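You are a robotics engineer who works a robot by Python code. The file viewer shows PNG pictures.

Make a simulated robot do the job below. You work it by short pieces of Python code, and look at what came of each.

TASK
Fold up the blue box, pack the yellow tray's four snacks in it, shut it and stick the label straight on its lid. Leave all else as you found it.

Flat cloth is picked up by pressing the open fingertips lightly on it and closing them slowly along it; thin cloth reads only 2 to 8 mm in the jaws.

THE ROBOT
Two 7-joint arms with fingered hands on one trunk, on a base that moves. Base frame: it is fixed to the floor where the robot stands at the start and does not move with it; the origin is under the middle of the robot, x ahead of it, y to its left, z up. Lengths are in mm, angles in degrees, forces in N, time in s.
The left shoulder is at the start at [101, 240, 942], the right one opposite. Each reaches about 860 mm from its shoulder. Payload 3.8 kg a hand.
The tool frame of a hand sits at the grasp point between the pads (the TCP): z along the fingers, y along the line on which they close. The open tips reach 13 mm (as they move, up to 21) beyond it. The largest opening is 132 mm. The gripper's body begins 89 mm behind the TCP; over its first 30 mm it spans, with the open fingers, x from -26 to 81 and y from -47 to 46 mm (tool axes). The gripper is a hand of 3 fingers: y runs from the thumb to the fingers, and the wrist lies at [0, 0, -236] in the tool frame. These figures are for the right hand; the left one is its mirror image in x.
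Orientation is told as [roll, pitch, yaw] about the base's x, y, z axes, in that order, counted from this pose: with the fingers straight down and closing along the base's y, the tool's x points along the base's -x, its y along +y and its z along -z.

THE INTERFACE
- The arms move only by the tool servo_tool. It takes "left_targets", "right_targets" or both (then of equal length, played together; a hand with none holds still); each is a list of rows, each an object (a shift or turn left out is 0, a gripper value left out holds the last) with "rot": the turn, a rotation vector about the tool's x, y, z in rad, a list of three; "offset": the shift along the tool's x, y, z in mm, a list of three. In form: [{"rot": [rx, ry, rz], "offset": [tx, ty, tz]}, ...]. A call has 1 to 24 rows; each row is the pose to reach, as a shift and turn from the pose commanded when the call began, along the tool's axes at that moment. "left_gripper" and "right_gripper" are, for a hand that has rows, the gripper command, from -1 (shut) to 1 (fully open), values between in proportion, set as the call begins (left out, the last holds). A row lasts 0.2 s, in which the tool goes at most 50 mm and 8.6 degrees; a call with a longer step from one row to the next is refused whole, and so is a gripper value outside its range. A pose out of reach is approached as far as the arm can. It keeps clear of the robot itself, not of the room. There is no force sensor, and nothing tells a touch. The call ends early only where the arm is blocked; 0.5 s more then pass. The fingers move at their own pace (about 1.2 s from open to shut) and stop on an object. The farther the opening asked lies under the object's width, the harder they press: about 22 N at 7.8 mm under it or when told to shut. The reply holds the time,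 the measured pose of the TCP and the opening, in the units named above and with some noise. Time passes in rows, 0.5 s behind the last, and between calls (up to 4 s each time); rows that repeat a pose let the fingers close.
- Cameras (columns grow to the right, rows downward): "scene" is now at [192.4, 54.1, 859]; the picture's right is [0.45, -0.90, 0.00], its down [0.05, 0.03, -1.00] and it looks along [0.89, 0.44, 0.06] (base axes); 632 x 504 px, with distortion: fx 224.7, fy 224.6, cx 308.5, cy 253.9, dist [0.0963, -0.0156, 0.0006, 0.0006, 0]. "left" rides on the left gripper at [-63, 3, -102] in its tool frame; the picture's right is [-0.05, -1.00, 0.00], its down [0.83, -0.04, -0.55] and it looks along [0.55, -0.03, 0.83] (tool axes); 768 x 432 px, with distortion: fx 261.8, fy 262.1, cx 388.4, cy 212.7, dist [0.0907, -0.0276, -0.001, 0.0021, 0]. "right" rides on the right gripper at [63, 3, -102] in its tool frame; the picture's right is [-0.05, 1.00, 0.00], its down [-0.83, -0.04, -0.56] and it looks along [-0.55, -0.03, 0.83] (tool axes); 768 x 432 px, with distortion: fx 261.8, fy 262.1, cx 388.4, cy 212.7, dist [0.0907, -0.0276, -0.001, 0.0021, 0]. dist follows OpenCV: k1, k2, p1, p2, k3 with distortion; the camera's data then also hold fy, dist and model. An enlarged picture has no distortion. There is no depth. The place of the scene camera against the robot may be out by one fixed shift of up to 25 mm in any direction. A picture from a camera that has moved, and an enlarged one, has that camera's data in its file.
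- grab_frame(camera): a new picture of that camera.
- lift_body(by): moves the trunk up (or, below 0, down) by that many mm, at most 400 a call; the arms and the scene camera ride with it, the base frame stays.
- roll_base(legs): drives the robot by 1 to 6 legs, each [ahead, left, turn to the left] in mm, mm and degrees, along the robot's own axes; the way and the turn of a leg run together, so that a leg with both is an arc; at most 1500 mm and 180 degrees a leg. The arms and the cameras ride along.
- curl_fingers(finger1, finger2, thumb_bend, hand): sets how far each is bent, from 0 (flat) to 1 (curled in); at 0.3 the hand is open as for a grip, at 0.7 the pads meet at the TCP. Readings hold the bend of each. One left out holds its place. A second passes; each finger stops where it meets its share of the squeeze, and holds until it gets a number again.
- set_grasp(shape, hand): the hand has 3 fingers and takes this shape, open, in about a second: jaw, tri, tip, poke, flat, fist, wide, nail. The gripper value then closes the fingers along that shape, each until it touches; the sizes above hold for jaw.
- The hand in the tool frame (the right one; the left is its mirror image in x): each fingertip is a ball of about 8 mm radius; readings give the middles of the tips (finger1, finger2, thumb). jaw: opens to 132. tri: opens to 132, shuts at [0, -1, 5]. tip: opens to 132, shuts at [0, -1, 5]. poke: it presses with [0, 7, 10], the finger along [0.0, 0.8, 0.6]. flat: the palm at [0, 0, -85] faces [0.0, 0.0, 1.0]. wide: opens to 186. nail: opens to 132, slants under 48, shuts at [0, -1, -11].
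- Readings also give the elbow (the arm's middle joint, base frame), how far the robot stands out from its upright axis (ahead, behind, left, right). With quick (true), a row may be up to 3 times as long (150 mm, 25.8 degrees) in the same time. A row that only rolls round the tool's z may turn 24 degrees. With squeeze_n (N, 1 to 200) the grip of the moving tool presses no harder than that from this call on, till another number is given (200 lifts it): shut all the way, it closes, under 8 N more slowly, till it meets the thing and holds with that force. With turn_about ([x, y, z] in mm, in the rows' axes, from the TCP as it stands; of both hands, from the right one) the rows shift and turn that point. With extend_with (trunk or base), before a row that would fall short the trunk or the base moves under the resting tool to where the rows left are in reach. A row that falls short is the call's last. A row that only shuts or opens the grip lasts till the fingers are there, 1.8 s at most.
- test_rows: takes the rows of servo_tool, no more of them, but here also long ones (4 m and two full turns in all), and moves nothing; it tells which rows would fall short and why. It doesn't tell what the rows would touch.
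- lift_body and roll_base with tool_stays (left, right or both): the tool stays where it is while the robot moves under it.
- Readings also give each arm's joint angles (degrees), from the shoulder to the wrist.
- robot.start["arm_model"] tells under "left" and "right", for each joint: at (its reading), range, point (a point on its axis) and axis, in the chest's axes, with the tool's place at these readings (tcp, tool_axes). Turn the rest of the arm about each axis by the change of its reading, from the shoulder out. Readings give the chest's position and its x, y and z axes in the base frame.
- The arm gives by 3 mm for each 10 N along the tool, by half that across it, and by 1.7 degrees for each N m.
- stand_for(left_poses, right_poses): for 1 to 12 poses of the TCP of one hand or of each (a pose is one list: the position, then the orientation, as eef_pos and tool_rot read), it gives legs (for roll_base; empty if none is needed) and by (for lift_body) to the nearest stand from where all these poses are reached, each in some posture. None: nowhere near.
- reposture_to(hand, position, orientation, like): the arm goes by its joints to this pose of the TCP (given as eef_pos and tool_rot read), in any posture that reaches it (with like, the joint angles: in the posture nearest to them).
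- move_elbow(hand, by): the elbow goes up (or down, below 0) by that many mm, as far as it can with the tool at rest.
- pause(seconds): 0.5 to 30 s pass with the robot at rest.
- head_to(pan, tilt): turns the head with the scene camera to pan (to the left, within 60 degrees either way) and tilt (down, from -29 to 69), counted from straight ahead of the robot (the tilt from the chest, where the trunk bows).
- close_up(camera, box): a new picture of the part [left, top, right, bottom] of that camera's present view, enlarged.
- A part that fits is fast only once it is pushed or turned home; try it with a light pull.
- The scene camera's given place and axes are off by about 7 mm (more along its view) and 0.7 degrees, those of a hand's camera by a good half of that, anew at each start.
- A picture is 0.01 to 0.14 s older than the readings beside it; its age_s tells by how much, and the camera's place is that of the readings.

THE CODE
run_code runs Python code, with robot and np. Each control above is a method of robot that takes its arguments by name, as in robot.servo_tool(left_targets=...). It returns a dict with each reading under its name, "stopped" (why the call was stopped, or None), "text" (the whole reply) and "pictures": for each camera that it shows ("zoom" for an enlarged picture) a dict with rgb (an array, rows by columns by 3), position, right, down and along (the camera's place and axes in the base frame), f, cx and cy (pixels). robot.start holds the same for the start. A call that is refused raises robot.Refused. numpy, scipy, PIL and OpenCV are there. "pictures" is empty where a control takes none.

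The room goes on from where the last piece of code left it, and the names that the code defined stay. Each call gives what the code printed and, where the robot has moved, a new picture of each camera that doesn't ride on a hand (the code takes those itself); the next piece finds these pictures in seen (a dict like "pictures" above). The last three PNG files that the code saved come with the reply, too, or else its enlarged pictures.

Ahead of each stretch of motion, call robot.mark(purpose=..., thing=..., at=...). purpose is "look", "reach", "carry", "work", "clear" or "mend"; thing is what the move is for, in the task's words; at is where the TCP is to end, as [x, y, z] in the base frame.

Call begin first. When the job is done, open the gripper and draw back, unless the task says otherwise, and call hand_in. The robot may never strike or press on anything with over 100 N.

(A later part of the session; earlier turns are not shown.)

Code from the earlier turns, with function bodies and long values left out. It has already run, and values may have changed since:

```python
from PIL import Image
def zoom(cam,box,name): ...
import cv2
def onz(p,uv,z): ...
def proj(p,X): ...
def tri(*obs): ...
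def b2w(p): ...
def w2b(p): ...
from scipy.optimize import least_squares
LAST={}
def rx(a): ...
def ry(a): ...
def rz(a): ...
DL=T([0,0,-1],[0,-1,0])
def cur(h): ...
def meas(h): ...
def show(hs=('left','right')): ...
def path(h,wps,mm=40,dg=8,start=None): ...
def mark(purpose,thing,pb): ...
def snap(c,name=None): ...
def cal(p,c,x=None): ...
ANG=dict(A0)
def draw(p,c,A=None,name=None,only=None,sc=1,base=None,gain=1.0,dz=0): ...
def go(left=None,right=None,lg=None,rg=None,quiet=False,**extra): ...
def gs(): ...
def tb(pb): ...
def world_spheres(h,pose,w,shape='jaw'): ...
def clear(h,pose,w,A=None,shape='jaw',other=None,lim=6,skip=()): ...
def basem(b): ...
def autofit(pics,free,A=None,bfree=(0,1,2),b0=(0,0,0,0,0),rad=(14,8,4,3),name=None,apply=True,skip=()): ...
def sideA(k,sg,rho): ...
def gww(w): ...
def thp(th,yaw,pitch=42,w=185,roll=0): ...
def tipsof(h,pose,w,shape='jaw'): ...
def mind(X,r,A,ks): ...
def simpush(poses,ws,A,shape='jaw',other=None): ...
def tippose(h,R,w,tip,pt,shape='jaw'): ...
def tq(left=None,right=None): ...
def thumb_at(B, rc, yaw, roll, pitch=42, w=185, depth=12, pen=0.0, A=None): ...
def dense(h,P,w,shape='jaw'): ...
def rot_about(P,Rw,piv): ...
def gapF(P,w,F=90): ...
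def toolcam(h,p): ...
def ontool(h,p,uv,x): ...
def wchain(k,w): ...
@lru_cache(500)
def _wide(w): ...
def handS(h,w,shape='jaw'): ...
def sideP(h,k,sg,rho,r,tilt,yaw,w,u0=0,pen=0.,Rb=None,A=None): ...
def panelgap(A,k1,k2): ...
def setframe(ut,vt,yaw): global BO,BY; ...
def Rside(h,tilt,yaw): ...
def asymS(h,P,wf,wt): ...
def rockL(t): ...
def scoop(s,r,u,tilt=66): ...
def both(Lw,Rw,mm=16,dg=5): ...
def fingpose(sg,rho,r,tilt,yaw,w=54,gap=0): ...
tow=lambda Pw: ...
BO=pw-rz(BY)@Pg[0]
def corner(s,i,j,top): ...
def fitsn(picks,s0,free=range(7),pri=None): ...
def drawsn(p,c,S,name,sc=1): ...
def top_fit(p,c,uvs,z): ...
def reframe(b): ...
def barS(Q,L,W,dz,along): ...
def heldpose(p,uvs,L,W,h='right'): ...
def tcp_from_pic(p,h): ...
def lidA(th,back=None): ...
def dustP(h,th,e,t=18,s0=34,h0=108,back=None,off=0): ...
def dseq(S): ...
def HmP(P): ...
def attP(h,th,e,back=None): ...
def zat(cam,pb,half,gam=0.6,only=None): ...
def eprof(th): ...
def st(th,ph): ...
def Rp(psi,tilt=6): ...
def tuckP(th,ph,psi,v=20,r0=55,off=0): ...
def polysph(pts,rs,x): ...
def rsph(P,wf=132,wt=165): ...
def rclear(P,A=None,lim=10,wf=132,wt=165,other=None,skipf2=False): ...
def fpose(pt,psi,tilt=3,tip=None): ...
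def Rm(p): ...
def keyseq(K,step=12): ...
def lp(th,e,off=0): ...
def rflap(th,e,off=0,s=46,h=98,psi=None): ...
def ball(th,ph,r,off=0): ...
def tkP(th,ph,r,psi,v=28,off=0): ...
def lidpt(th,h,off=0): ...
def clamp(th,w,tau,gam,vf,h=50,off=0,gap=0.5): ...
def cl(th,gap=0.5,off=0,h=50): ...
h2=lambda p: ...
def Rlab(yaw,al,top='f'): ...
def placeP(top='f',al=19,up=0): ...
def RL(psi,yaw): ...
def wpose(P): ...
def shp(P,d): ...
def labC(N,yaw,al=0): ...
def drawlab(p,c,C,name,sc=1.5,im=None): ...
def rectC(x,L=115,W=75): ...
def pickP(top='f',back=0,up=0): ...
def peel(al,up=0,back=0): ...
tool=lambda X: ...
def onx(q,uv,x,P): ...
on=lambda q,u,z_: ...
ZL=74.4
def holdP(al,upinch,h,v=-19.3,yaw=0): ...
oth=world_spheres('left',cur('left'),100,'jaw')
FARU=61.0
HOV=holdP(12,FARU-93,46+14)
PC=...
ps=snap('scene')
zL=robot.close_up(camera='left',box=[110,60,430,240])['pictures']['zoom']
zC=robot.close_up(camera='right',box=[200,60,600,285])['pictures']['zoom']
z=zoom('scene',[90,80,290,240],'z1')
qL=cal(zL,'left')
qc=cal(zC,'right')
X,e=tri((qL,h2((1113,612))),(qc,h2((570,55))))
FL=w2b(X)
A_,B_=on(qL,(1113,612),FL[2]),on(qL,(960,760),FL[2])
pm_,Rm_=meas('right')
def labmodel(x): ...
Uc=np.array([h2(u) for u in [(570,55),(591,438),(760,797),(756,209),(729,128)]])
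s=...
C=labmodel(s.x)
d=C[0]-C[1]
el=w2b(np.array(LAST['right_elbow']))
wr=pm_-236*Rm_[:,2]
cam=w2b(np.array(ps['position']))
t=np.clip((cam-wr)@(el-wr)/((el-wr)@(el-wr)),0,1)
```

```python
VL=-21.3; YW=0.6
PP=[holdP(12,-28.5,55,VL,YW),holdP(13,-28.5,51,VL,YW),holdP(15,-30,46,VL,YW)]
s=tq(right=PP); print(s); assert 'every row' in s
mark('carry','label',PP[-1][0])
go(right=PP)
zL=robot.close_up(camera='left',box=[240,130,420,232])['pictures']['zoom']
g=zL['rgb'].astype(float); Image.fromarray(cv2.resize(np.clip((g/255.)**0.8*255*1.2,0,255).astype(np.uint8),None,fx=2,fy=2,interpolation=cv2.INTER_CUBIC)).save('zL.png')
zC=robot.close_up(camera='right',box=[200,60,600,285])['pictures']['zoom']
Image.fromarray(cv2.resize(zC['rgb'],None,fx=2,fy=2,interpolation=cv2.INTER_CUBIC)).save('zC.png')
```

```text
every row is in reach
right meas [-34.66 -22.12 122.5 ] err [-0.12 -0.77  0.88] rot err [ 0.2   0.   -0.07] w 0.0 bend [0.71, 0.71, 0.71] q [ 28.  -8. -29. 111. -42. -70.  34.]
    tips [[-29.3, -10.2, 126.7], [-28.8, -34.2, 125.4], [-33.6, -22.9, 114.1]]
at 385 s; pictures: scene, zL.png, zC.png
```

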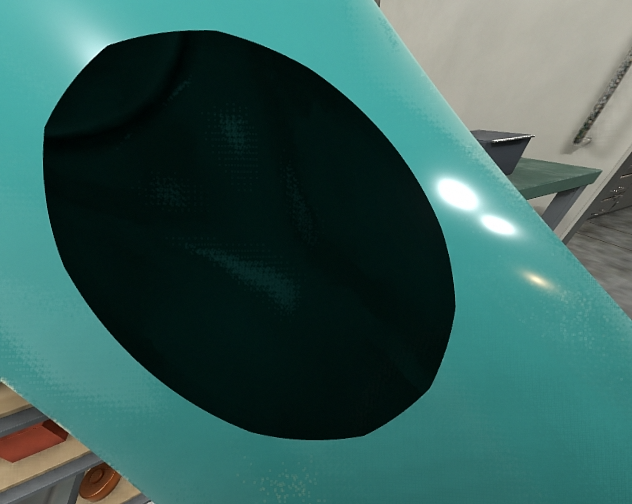

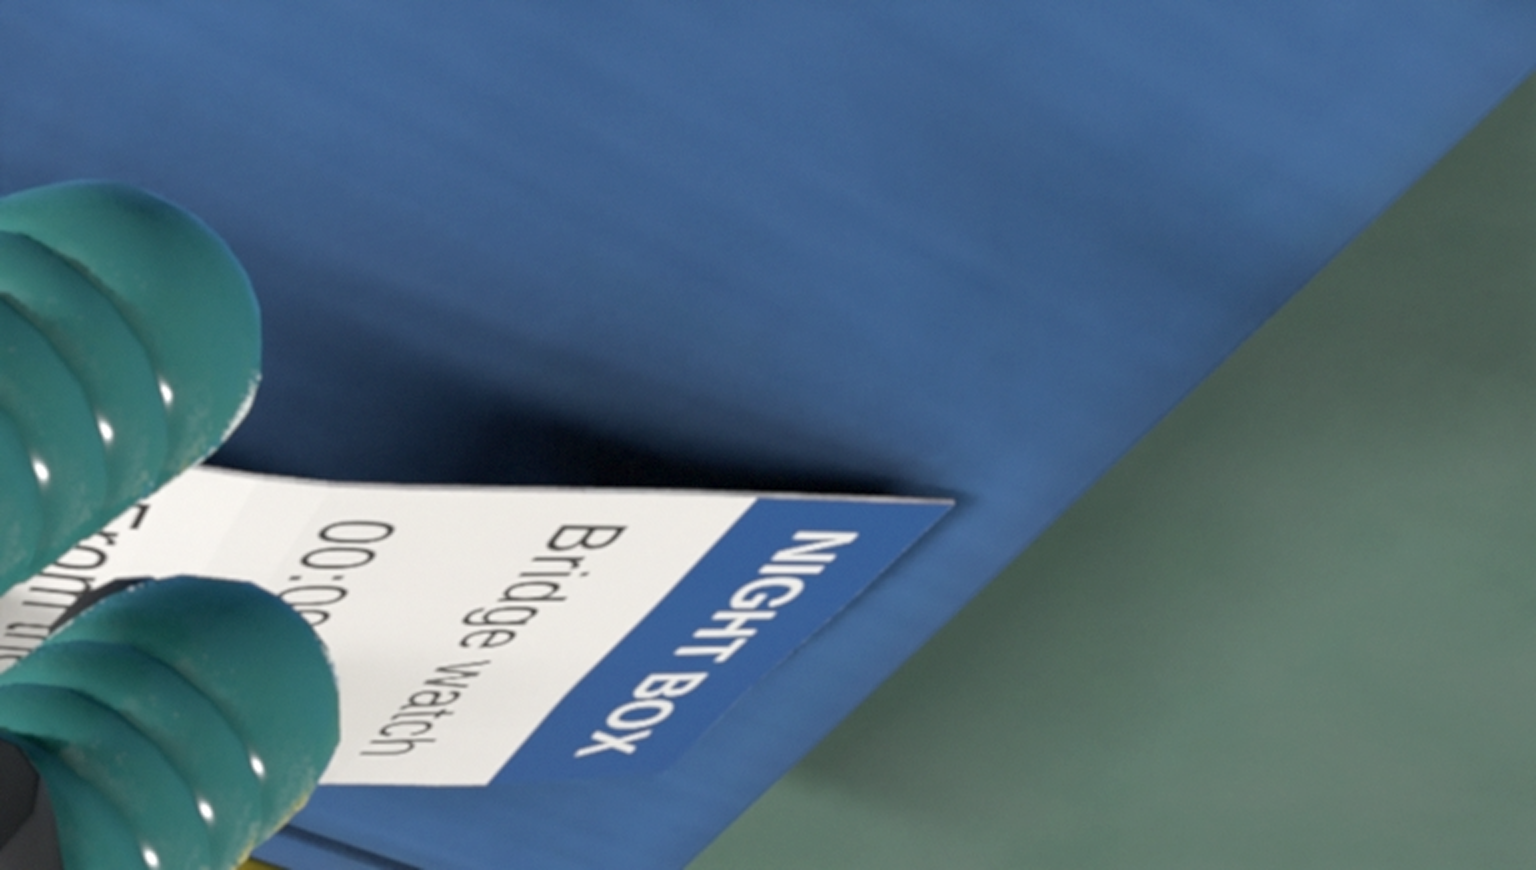

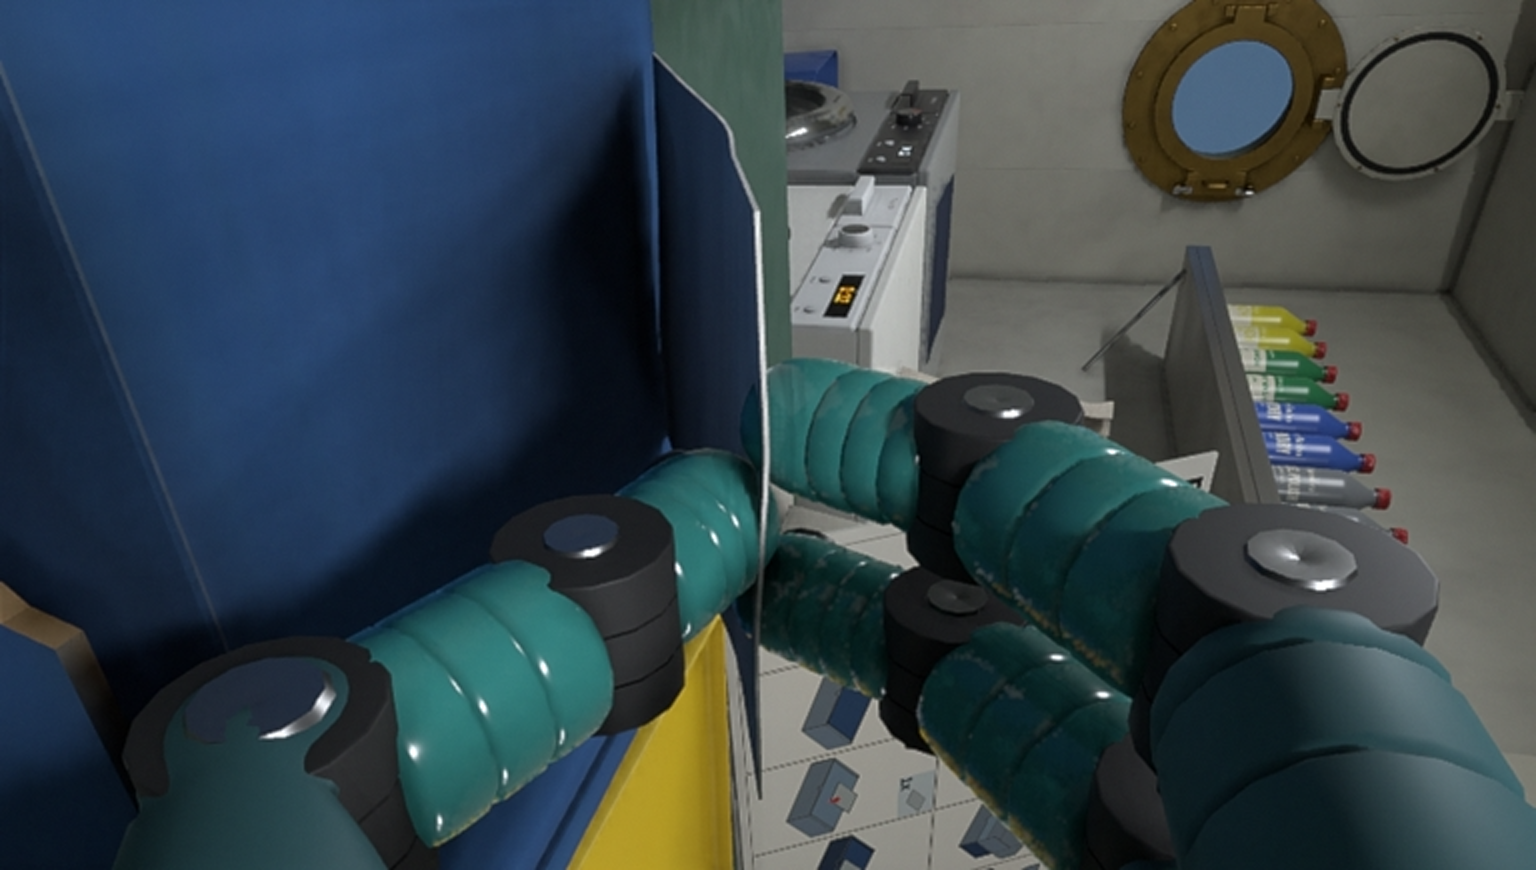

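```python
qL=cal(zL,'left'); qc=cal(zC,'right')
X,e=tri((qL,h2((954,501))),(qc,h2((654,54)))); FL=w2b(X); print('far-left',FL,e)
def ang(A_,B_): d=A_-B_; return round(np.degrees(np.arctan2(-d[0],d[1])),2),round(np.linalg.norm(d),1)
print('rear edge',on(qL,(1536,68),74.2),on(qL,(683,870),74.2),ang(on(qL,(1536,68),74.2),on(qL,(683,870),74.2)))
for dz in (0,1,2,3):
    A_,B_=on(qL,(954,501),74.8+dz),on(qL,(668,774),74.8); A2,B2=on(qL,(757,497),74.8+8+dz),on(qL,(486,785),74.8+8)
    print(dz,A_,B_,ang(A_,B_),ang(A2,B2))
pm_,Rm_=meas('right')
Uc=np.array([h2(u) for u in [(654,54),(668,447),(760,797),(757,210),(729,128)]]); UL=np.array([h2((954,501)),h2((668,774))])
s=least_squares(lambda x:np.concatenate([(proj(qc,b2w(labmodel(x)))-Uc).ravel(),(proj(qL,b2w(labmodel(x)[:2]))-UL).ravel()*0.1,[0.1*(x[5]-x[4])]]),s.x if hasattr(s,'x') else [1.8,-6.8,0,4,12,12,-1.8,2.3])
C=labmodel(s.x); print(s.x,s.fun.round(1)); print(C); print('far edge yaw',ang(C[0,:2],C[1,:2]),'long edge',np.degrees(np.arctan2(*(C[0]-C[3])[[1,0]])))
```

```text
far-left [65.32 18.78 79.13] [1.5, 1.5]
rear edge [80.11 98.88] [ 79.98 -83.64] (np.float64(-0.04), np.float64(182.5))
0 [68.48 12.21] [ 66.92 -60.88] (np.float64(-1.22), np.float64(73.1)) (np.float64(-1.3), np.float64(74.1))
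1 [67.95 13.26] [ 66.92 -60.88] (np.float64(-0.79), np.float64(74.1)) (np.float64(-0.96), np.float64(75.2))
2 [67.42 14.3 ] [ 66.92 -60.88] (np.float64(-0.38), np.float64(75.2)) (np.float64(-0.63), np.float64(76.3))
3 [66.89 15.34] [ 66.92 -60.88] (np.float64(0.02), np.float64(76.2)) (np.float64(-0.31), np.float64(77.4))
[ 2.82 -5.69 -0.61  4.15 10.95 10.95 -1.6   1.86] [-1.2  3.   1.4 -5.6 -0.7  1.9  0.5 -2.   0.2  2.   0.  -1.2 -0.2 -1.  -0. ]
[[ 64.89  18.72  77.52]
 [ 64.19 -56.43  75.12]
 [-40.95 -56.93 121.23]
 [-40.25  18.23 123.64]
 [ -4.04  18.29 111.07]]
far edge yaw (np.float64(-0.53), np.float64(75.2)) long edge 0.2702167480426707
at 385 s; pictures: none, as the robot has not moved
```

```python
YW=1.0
def hp(al,u_,h,ro): 
    P=holdP(al,u_,h,VL,YW); return rot_about(P,rx(ro),np.array([u_,VL,ZL+h]))
PRr=[hp(17,-33,43,-0.6),hp(20,-35,38.5,-1.2),hp(23,-36,35,-1.6),hp(25,-36.5,32.5,-1.8)]
def lpress(u_,z_,v_=-19.5): return tippose('left',RL(35,48),100,'f1_tip',(u_,v_,z_))
PLp=path('left',[(*lpress(40,128,10),30),(*lpress(52,98),18),(*lpress(53,86),6),(*lpress(53,81.5),2.5)],dg=6)
oth=world_spheres('right',PRr[-1],12,'jaw')
print([clear('left',q,100,other=oth,lim=7) for q in PLp]); print(clear('right',PRr[-1],12,lim=10))
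s=tq(PLp,PRr); print(s); assert 'every row' in s
mark('work','label',PLp[-1][0])
go(PLp,PRr)
pl=snap('left'); pr=snap('right')
Image.fromarray(cv2.resize(pl['rgb'],None,fx=1.5,fy=1.5,interpolation=cv2.INTER_CUBIC)).save('left.png')
zC=robot.close_up(camera='right',box=[200,30,600,255])['pictures']['zoom']
Image.fromarray(cv2.resize(np.clip((zC['rgb']/255.)**0.7*255,0,255).astype(np.uint8),None,fx=2,fy=2,interpolation=cv2.INTER_CUBIC)).save('right.png')
```

```text
[{}, {}, {}, {}, {}, {}, {}, {}, {}, {'lid:f1_tip': 4}, {'lid:f1_tip': 1}, {'lid:f1_tip': -1}]
{'front:th': 4, 'lid:th': 6, 'lid:th_tip': 7, 'tuck:th': 7, 'tuck:th_tip': 8}
every row is in reach
left meas [99.99 15.31 95.2 ] err [-0.89  1.3   2.97] rot err [-0.35  0.24  0.25] w 100.0 bend [0.39, 0.4, 0.4] q [101.  30. -97.  49. -56.  44.  68.]
    tips [[52.1, -18.3, 84.8], [65.3, -32.3, 97.3], [145.2, 54.1, 92.0]]
right meas [-40.14 -22.03 109.2 ] err [ 0.62 -0.72  0.31] rot err [0.1  0.07 0.23] w 0.0 bend [0.71, 0.72, 0.71] q [ 31. -10. -26. 111. -36. -80.  27.]
    tips [[-34.3, -9.9, 112.0], [-33.7, -33.9, 111.4], [-40.5, -23.1, 100.8]]
at 388 s; pictures: scene, left.png, right.png
```

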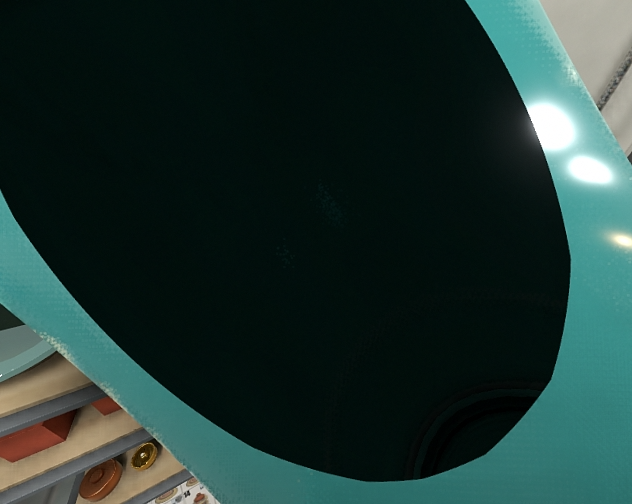

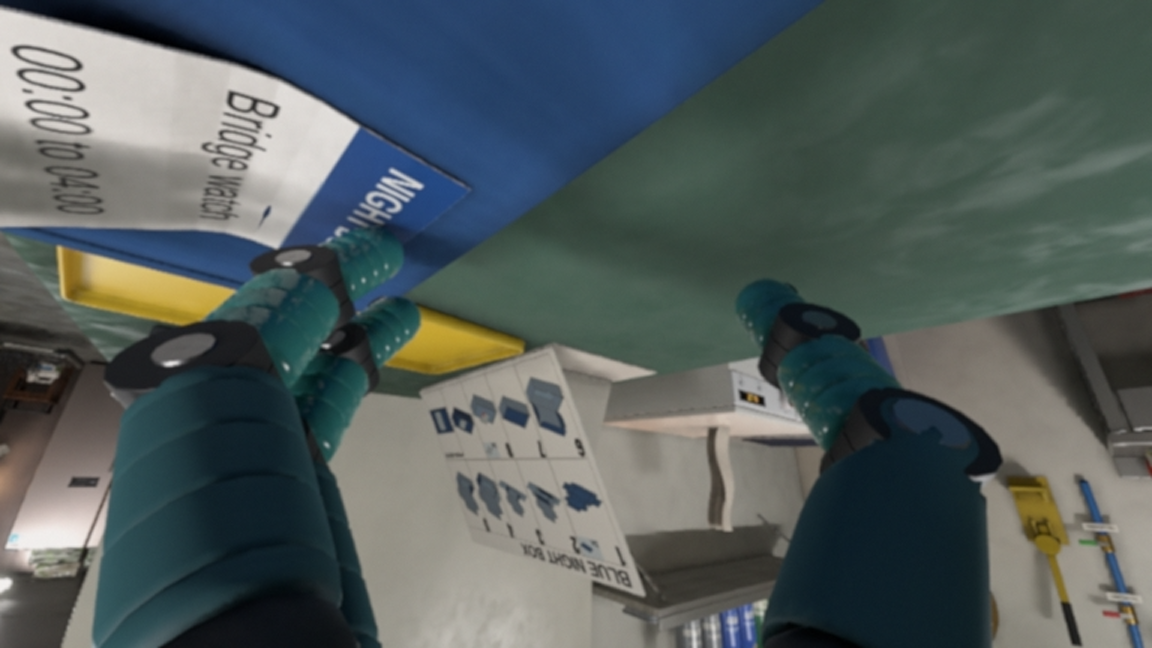

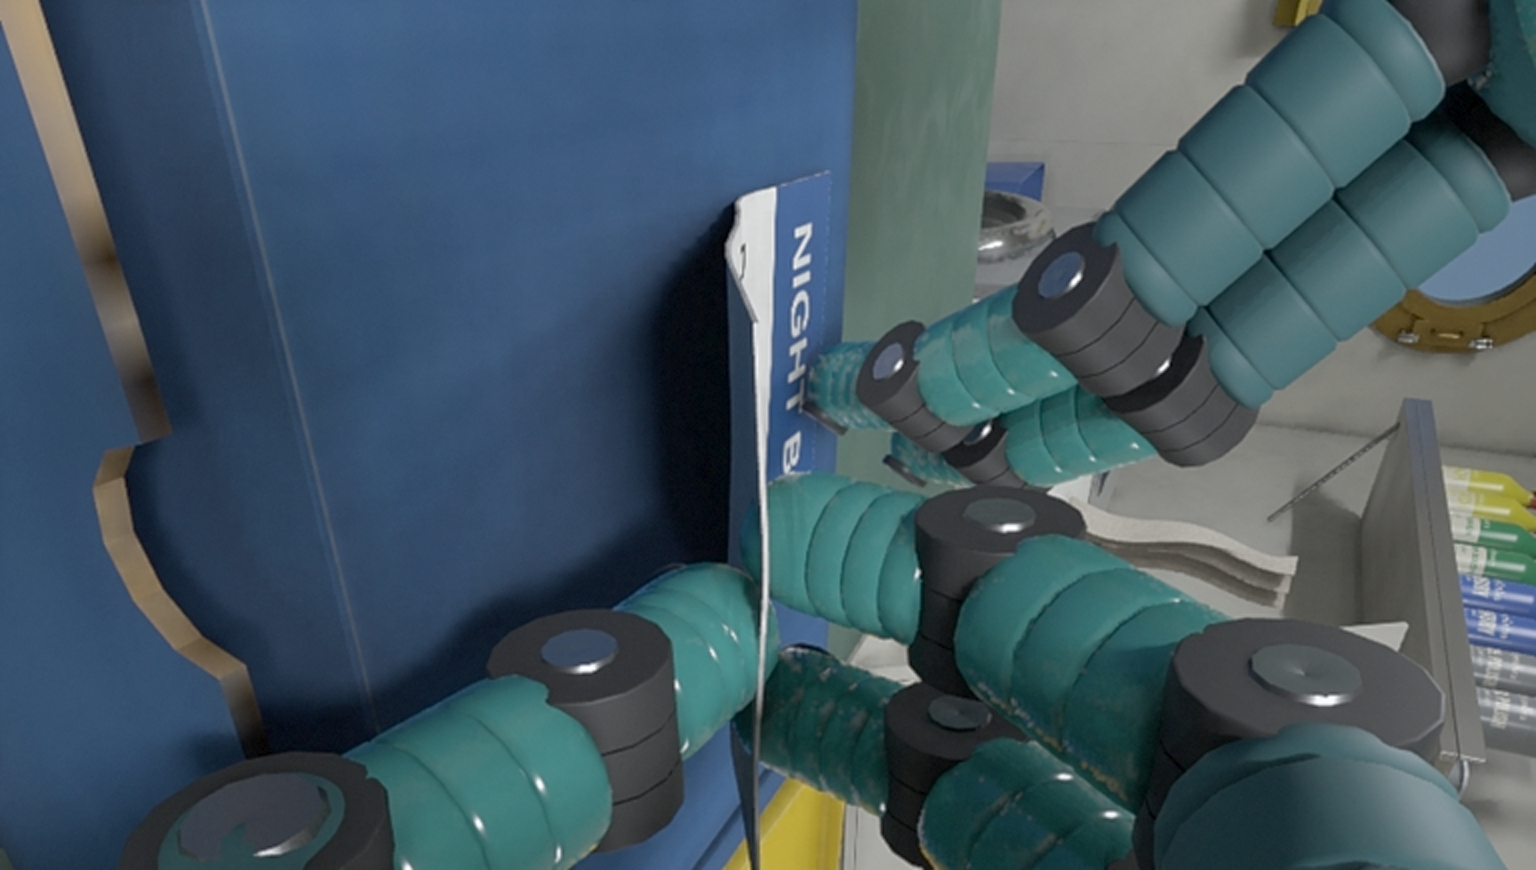

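```python
zL=robot.close_up(camera='left',box=[120,0,440,180])['pictures']['zoom']; qL=cal(zL,'left')
Image.fromarray(cv2.resize(zL['rgb'],None,fx=2,fy=2,interpolation=cv2.INTER_CUBIC)).save('zL.png')
ql=cal(pl,'left'); o15=lambda u,z_: w2b(onz(ql,((u[0]+0.5)/1.5-0.5,(u[1]+0.5)/1.5-0.5),BO[2]+z_))[:2]
print('rear',o15((825,0),74.2),o15((410,288),74.2),ang(o15((825,0),74.2),o15((410,288),74.2)))
print('header',o15((360,125),75),o15((278,248),75),ang(o15((360,125),75),o15((278,248),75)))
A_,B_=o15((470,188),75),o15((305,92),75); print('left edge',A_,B_,np.degrees(np.arctan2(*(A_-B_)[[1,0]])))
```

```text
rear [79.65 89.99] [ 78.74 -60.48] (np.float64(-0.35), np.float64(150.5))
header [37.72 14.38] [ 36.39 -60.68] (np.float64(-1.01), np.float64(75.1))
left edge [63.24 14.03] [28.12 14.87] -1.3668119332786313
at 388 s; pictures: zL.png
```

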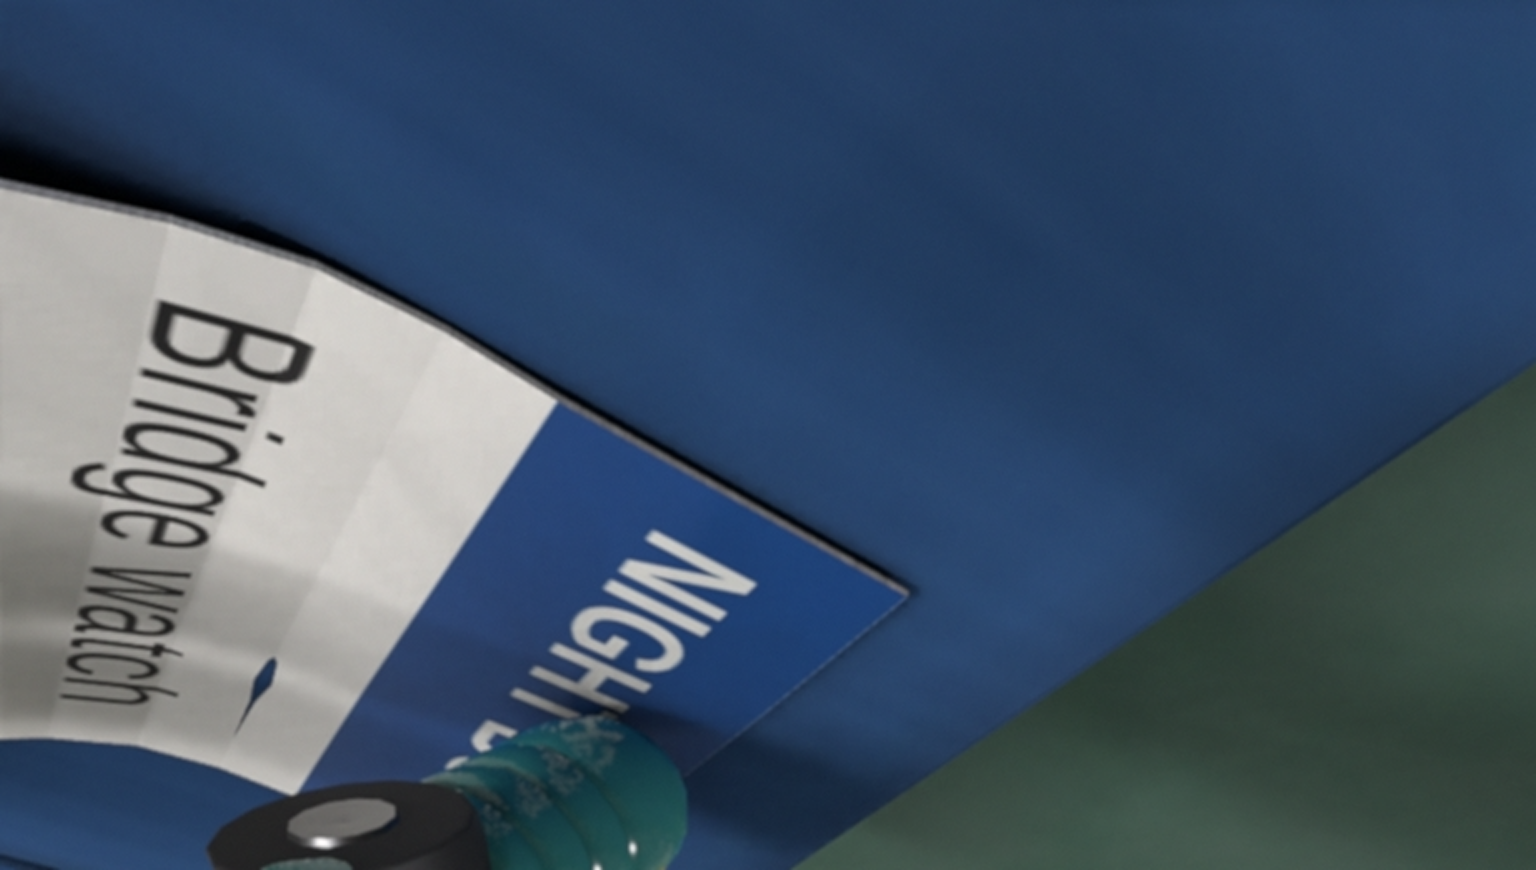

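```python
P0=cur('right')
PW=[hp(27,-45,33.5,-1.8),hp(29.5,-55,34,-1.8),hp(32,-66,34,-1.8),hp(34,-78,35,-1.5),hp(36,-90,39,-1)]
print([clear('right',q,13,lim=8) for q in PW])
s=tq(right=PW); print(s); assert 'every row' in s
mark('clear','label',PW[-1][0])
go(right=[P0]*3,rg=gww(12),quiet=True); print(LAST['right_grip_width'],LAST['right_fingertips'])
assert 7<LAST['right_grip_width']<20
go(right=PW)
pl=snap('left'); pr=snap('right')
Image.fromarray(cv2.resize(pl['rgb'],None,fx=1.5,fy=1.5,interpolation=cv2.INTER_CUBIC)).save('left.png')
Image.fromarray(cv2.resize(np.clip((pr['rgb']/255.)**0.8*255,0,255).astype(np.uint8),None,fx=2,fy=2,interpolation=cv2.INTER_CUBIC)).save('right.png')
```

```text
[{'front:th': 8}, {}, {}, {}, {}]
every row is in reach
12.7 [[11.6, 13.9, 6.4], [-12.0, 14.9, 5.9], [-0.1, -15.3, 4.5]]
right meas [-94.69 -21.04 114.4 ] err [-0.88  0.28 -1.76] rot err [-0.1   0.08  0.23] w 12.8 bend [0.66, 0.67, 0.66] q [  35.  -10.  -29.  119.  -31. -101.   26.]
    tips [[-81.6, -9.0, 121.6], [-80.9, -32.6, 123.2], [-100.3, -21.2, 100.4]]
at 391 s; pictures: scene, left.png, right.png
```

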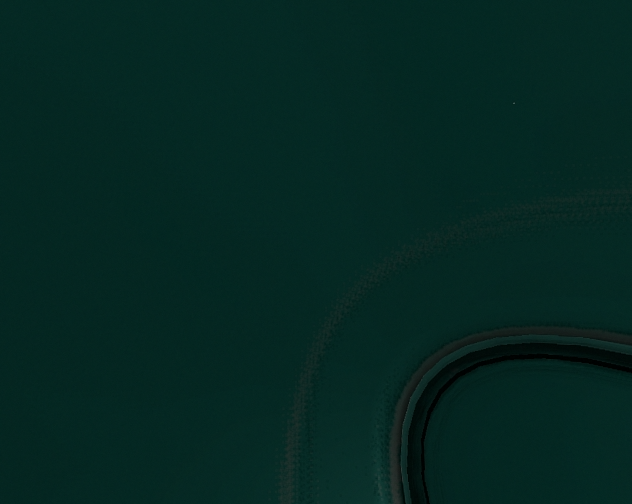

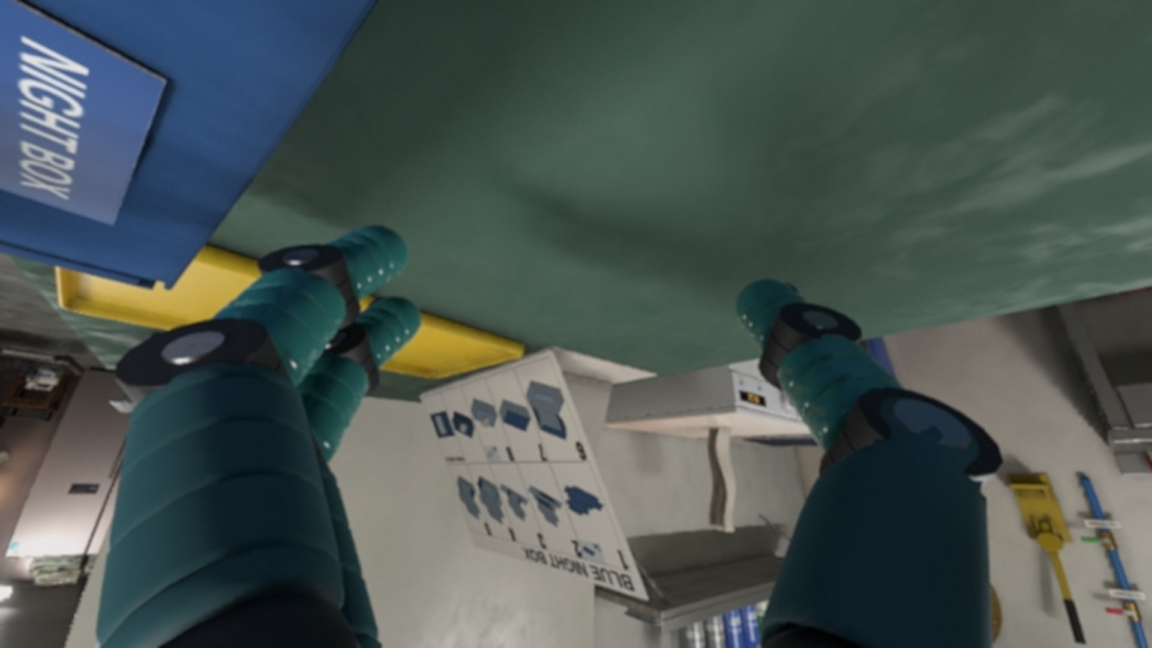

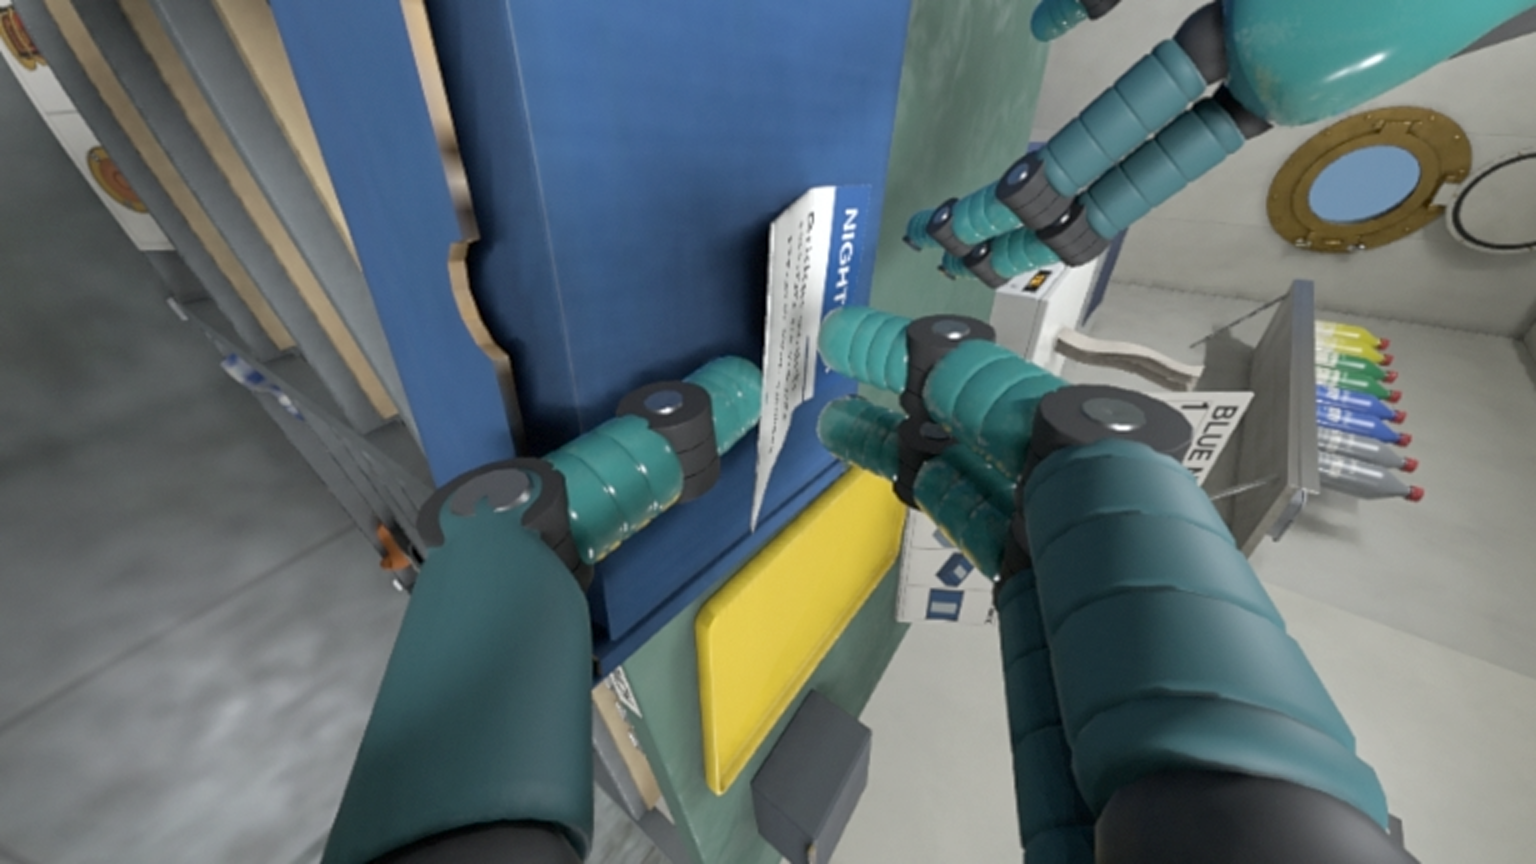

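```python
qr=cal(pr,'right'); ql=cal(pl,'left')
print('right cam: lid front edge',on(qr,(505,0),74.2),on(qr,(608,638),74.2),' rear',on(qr,(908,0),74.2),on(qr,(872,300),74.2))
print('left cam: rear',o15((378,0),74.2),o15((172,286),74.2),'label far',o15((166,80),75),o15((114,224),75))
for y0 in (-8,-15):
    a2,b2=autofit([(pl,'left'),(pr,'right')],['front'],b0=(-52,0,y0,0,0),apply=False,rad=(20,12,6,4,3),skip=('tuck','dL','dR'))
draw(pr,'right',a2,name='right',sc=2,base=basem(b2),gain=1.2,only=['lid','front','r1R','base']); draw(pl,'left',a2,name='left',sc=1.5,base=basem(b2),gain=1.3,only=['lid','back','r1R'])
Mb=basem(b2); print('corners in table frame',[tb((Mb@np.array([a_,b_,0,1]))[:3]).round()[:2].tolist() for a_,b_ in ((-76,116),(-76,-116),(76,-116),(76,116),(0,0))])
zC=robot.close_up(camera='right',box=[300,80,480,280])['pictures']['zoom']
Image.fromarray(cv2.resize(np.clip((zC['rgb']/255.)**0.7*255,0,255).astype(np.uint8),None,fx=2,fy=2,interpolation=cv2.INTER_CUBIC)).save('zC.png')
show()
```

```text
right cam: lid front edge [-116.35   49.48] [-132.89  -95.96]  rear [28.32 56.51] [ 22.63 -41.17]
left cam: rear [30.31 43.96] [  13.32 -115.76] label far [9.29 3.86] [  0.72 -69.04]
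{'front': 93.7} base [-54.23  -1.73  -6.34   0.     0.  ] n 119 median res 0.49
{'front': 74.9} base [-54.17  -1.6   -6.36   0.     0.  ] n 121 median res 0.45
corners in table frame [[-174.0, 75.0], [-215.0, -153.0], [-65.0, -180.0], [-24.0, 49.0], [-120.0, -52.0]]
left meas [100.84  14.38  93.3 ] err [-0.04  0.37  1.07] rot err [ 0.18 -0.05  0.15] w 100.7 bend [0.4, 0.4, 0.4] q [101.  30. -98.  49. -56.  44.  68.]
    tips [[54.0, -19.9, 81.1], [66.1, -33.2, 94.7], [146.2, 53.1, 90.7]]
right meas [-94.69 -21.04 114.4 ] err [-0.88  0.28 -1.76] rot err [-0.1   0.08  0.23] w 12.8 bend [0.66, 0.67, 0.66] q [  35.  -10.  -29.  119.  -31. -101.   26.]
    tips [[-81.6, -9.0, 121.6], [-80.9, -32.6, 123.2], [-100.3, -21.2, 100.4]]
at 391 s; pictures: right.png, left.png, zC.png
```

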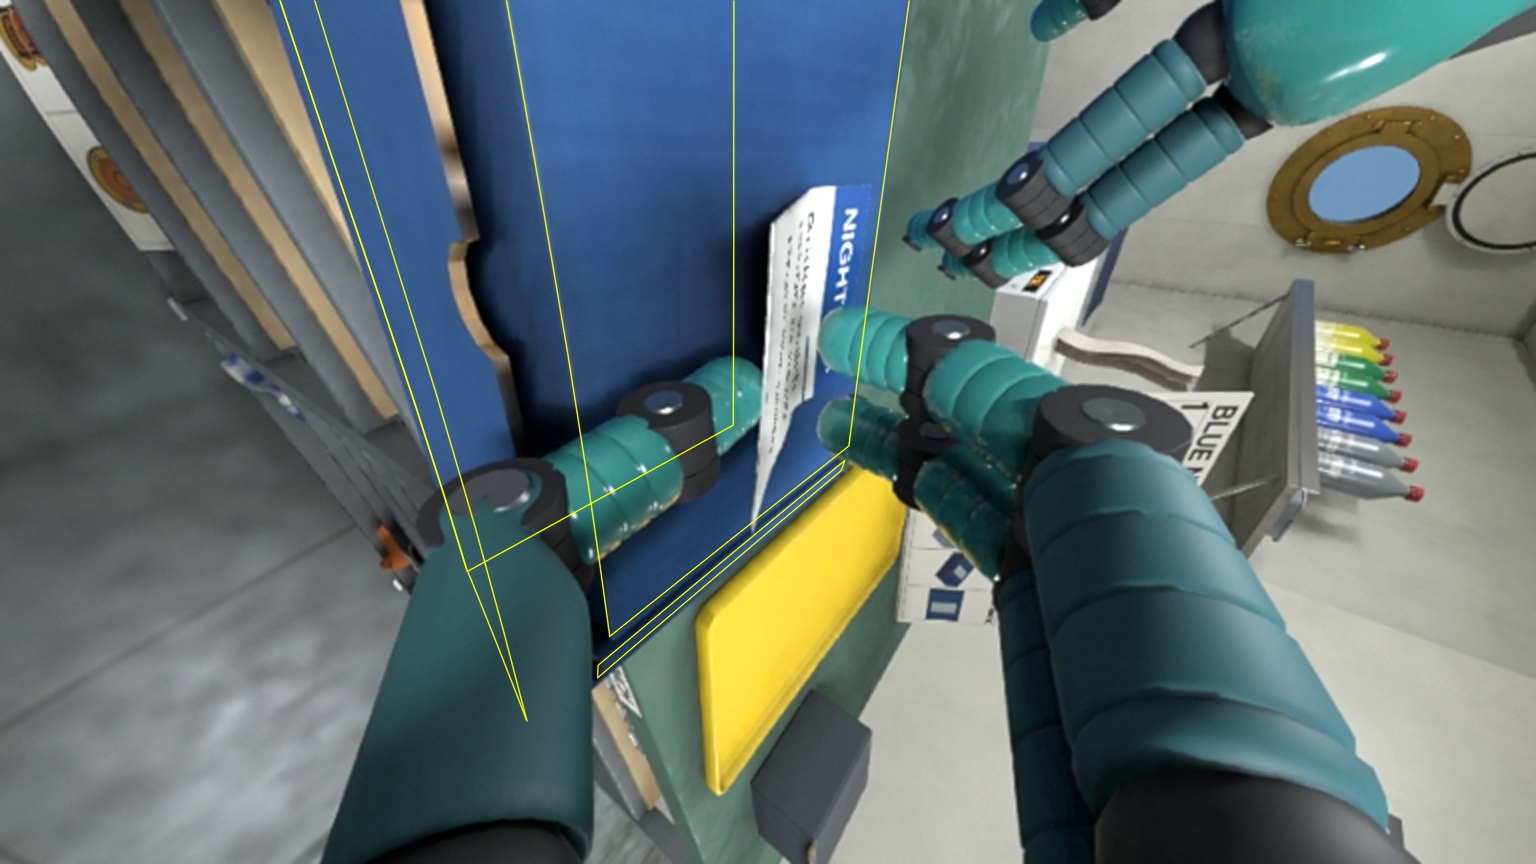

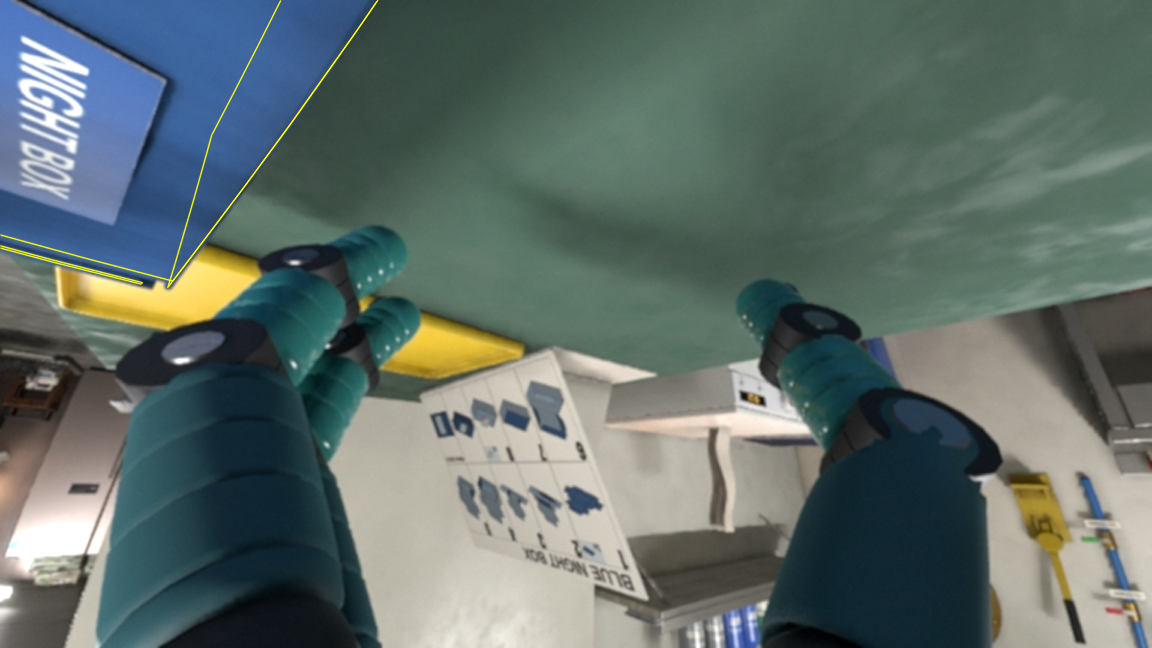

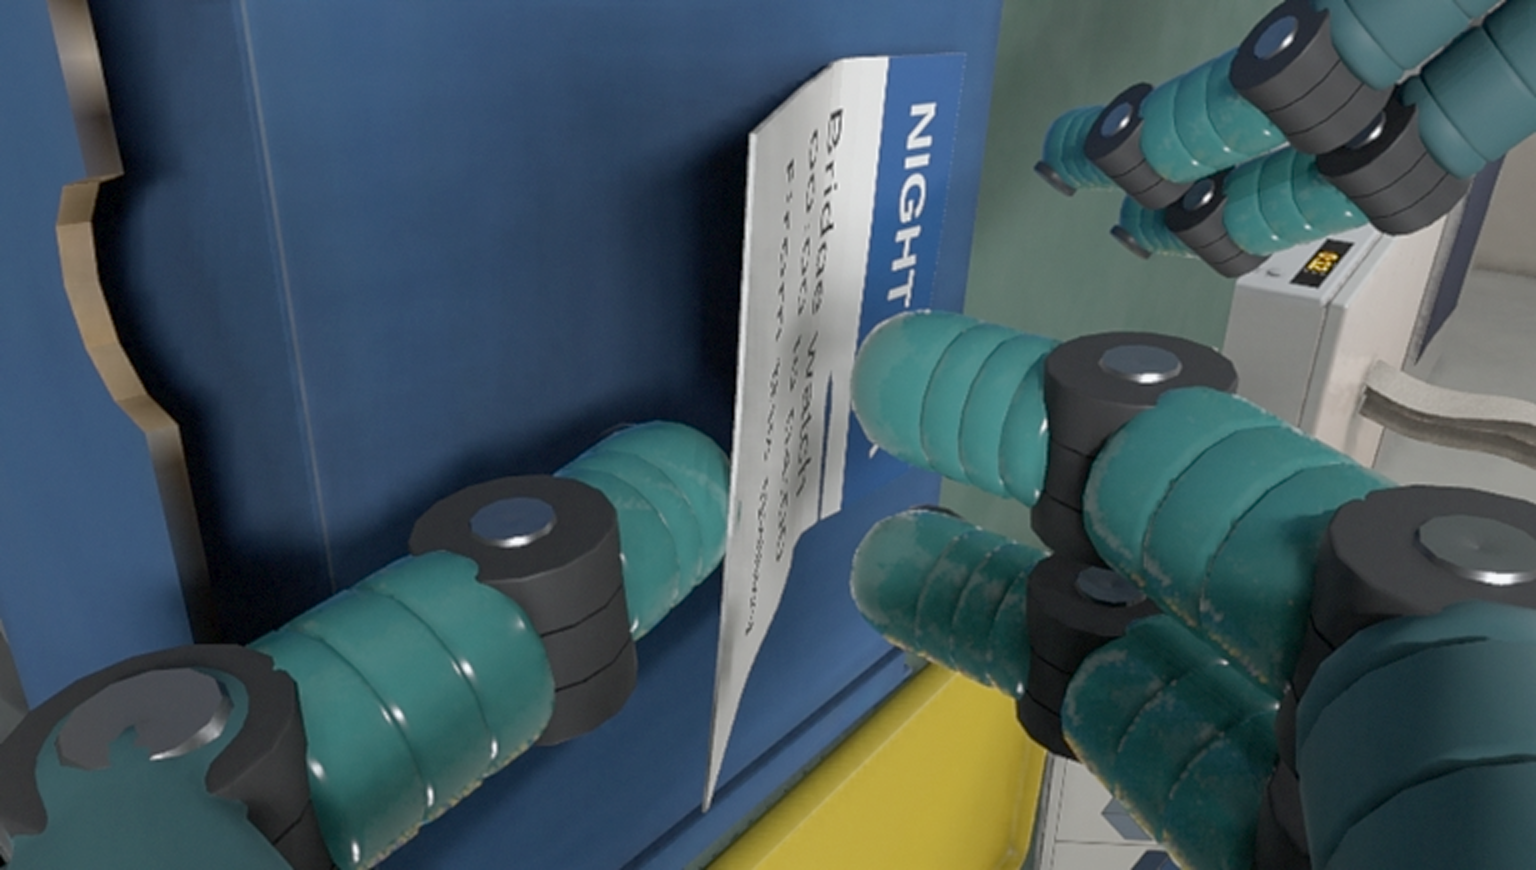

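```python
reframe(np.array([-54.2,-1.7,-6.35,0,0])); ANG['front']=84.0
show()
print('label far edge',o15((166,80),75),o15((114,224),75),ang(o15((166,80),75),o15((114,224),75)),'rear',ang(o15((378,0),74.2),o15((172,286),74.2)))
def RLp(psi=35,yaw=30,tilt=20): return rz(-yaw)@rx(-tilt)@ry(-psi)@DL
def lpad(u_,z_,v_=-20,**k): return tippose('left',RLp(**k),132,'f1_tip',(u_,v_,z_))
Pp=lpad(42,77); n=Pp[1].T@np.array([0,0,-1.]); print('normal in tool',n,tipsof('left',Pp,132))
oth=world_spheres('right',cur('right'),13,'jaw')
l0=cur('left')
PLp=path('left',[(l0[0]+[-2,2,16],l0[1],16),(*lpad(60,102),22),(*lpad(43,92),12),(*lpad(42,83),5),(*lpad(42,77),3)],dg=7)
for q in PLp: print(tipsof('left',q,132)['f1_tip'],clear('left',q,132,other=oth,lim=12),clear('left',q,100,lim=5))
Pm=[lpad(42+d,77) for d in (5,11,17,23,29,35)]
print(tq(left=PLp+Pm))
```

```text
box in table frame [-119.64  -52.37    0.  ] -10.1
left meas [152.31  33.13  93.3 ] err [-0.08  0.37  1.07] rot err [ 0.19 -0.03  0.15] w 100.7 bend [0.4, 0.4, 0.4] q [101.  30. -98.  49. -56.  44.  68.]
    tips [[109.5, -6.1, 81.1], [123.0, -18.0, 94.7], [193.1, 76.7, 90.7]]
right meas [-38.1 -23.7 114.4] err [-0.91  0.18 -1.76] rot err [-0.11  0.07  0.23] w 12.8 bend [0.66, 0.67, 0.66] q [  35.  -10.  -29.  119.  -31. -101.   26.]
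    tips [[-26.4, -10.3, 121.6], [-23.1, -33.6, 123.2], [-43.7, -24.5, 100.4]]
label far edge [62.48 12.55] [ 62.03 -60.85] (np.float64(-0.35), np.float64(73.4)) rear (np.float64(0.28), np.float64(160.6))
normal in tool [-0.54 -0.34  0.77] {'f1_tip': [42.0, -20.0, 77.0], 'f2_tip': [61.4, -25.8, 89.9], 'th_tip': [121.7, 98.4, 32.5]}
[96.9, -16.8, 89.5] {} {}
[95.9, -15.8, 97.5] {} {}
[86.2, -17.7, 98.6] {} {}
[77.0, -19.1, 99.7] {} {}
[68.3, -19.9, 100.9] {} {}
[60.0, -20.0, 102.0] {} {}
[51.5, -20.0, 97.0] {} {}
[43.0, -20.0, 92.0] {'lid:f1_tip': 10} {'lid:f1_tip': 4}
[42.5, -20.0, 87.5] {'back:th': 11, 'lid:f1_tip': 5} {'lid:f1_tip': 0}
[42.0, -20.0, 83.0] {'back:th': 8, 'eBL:th': 9, 'lid:f1_tip': 1, 'lid:th': 10, 'sL:th': 12} {'lid:f1_tip': -5}
[42.0, -20.0, 80.0] {'back:th': 6, 'eBL:th': 8, 'lid:f1_tip': -2, 'lid:f2_tip': 11, 'lid:th': 9, 'dL:th': 11, 'sL:th': 10, 'r1L:th': 10, 'r2L:th': 11} {'lid:f1_tip': -8}
[42.0, -20.0, 77.0] {'back:th': 5, 'eBL:th': 6, 'lid:f1': 10, 'lid:f1_tip': -5, 'lid:f2_tip': 8, 'lid:th': 7, 'dL:th': 9, 'sL:th': 8, 'r1L:th': 9, 'r2L:th': 10} {'lid:f1_tip': -8, 'lid:f2_tip': 2}
every row is in reach
at 391 s; pictures: scene
```

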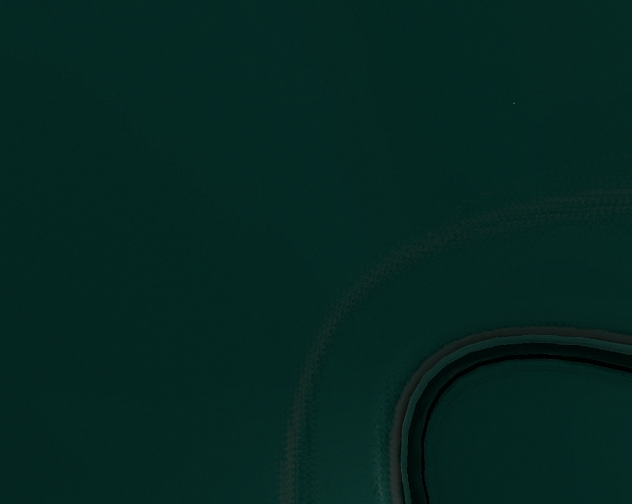

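```python
V_=-23
PLp=path('left',[(l0[0]+[-2,2,16],l0[1],16),(*lpad(62,102,V_),22),(*lpad(44,92,V_),12),(*lpad(43,83,V_),5),(*lpad(43,77,V_),3)],dg=7)
Pm=[lpad(43+d,77,V_) for d in (0,4,9,15,21,27,32)]
mark('mend','label and box',Pm[-1][0])
go(left=PLp,lg=1.0)
go(left=Pm[1:])
pl=snap('left'); pr=snap('right')
a2,b2=autofit([(pl,'left'),(pr,'right')],[],b0=(26,0,0,0,0),apply=False,rad=(25,14,6,4,3),skip=('tuck','dL','dR'))
draw(pr,'right',a2,name='right',sc=2,base=basem(b2),gain=1.2,only=['lid','front']); draw(pl,'left',a2,name='left',sc=1.5,base=basem(b2),gain=1.3,only=['lid','back'])
```

```text
left meas [87.06 38.34 64.1 ] err [1.28 1.5  2.32] rot err [-0.62  0.09  0.21] w 132.0 bend [0.27, 0.3, 0.29] q [ 96.  42. -98.  69. -48.  35.  83.]
    tips [[43.0, -24.6, 81.4], [63.5, -27.0, 93.1], [123.6, 96.9, 35.6]]
left meas [116.76  35.56  63.4 ] err [-1.02 -1.27  1.62] rot err [-0.81  0.36 -0.35] w 131.8 bend [0.29, 0.3, 0.29] q [ 94.  35. -94.  55. -46.  42.  76.]
    tips [[73.4, -24.7, 79.3], [92.7, -29.4, 92.8], [153.8, 93.7, 34.6]]
{} base [ 0.34 -3.67 -0.24  0.    0.  ] n 129 median res 0.87
at 396 s; pictures: scene, right.png, left.png
```

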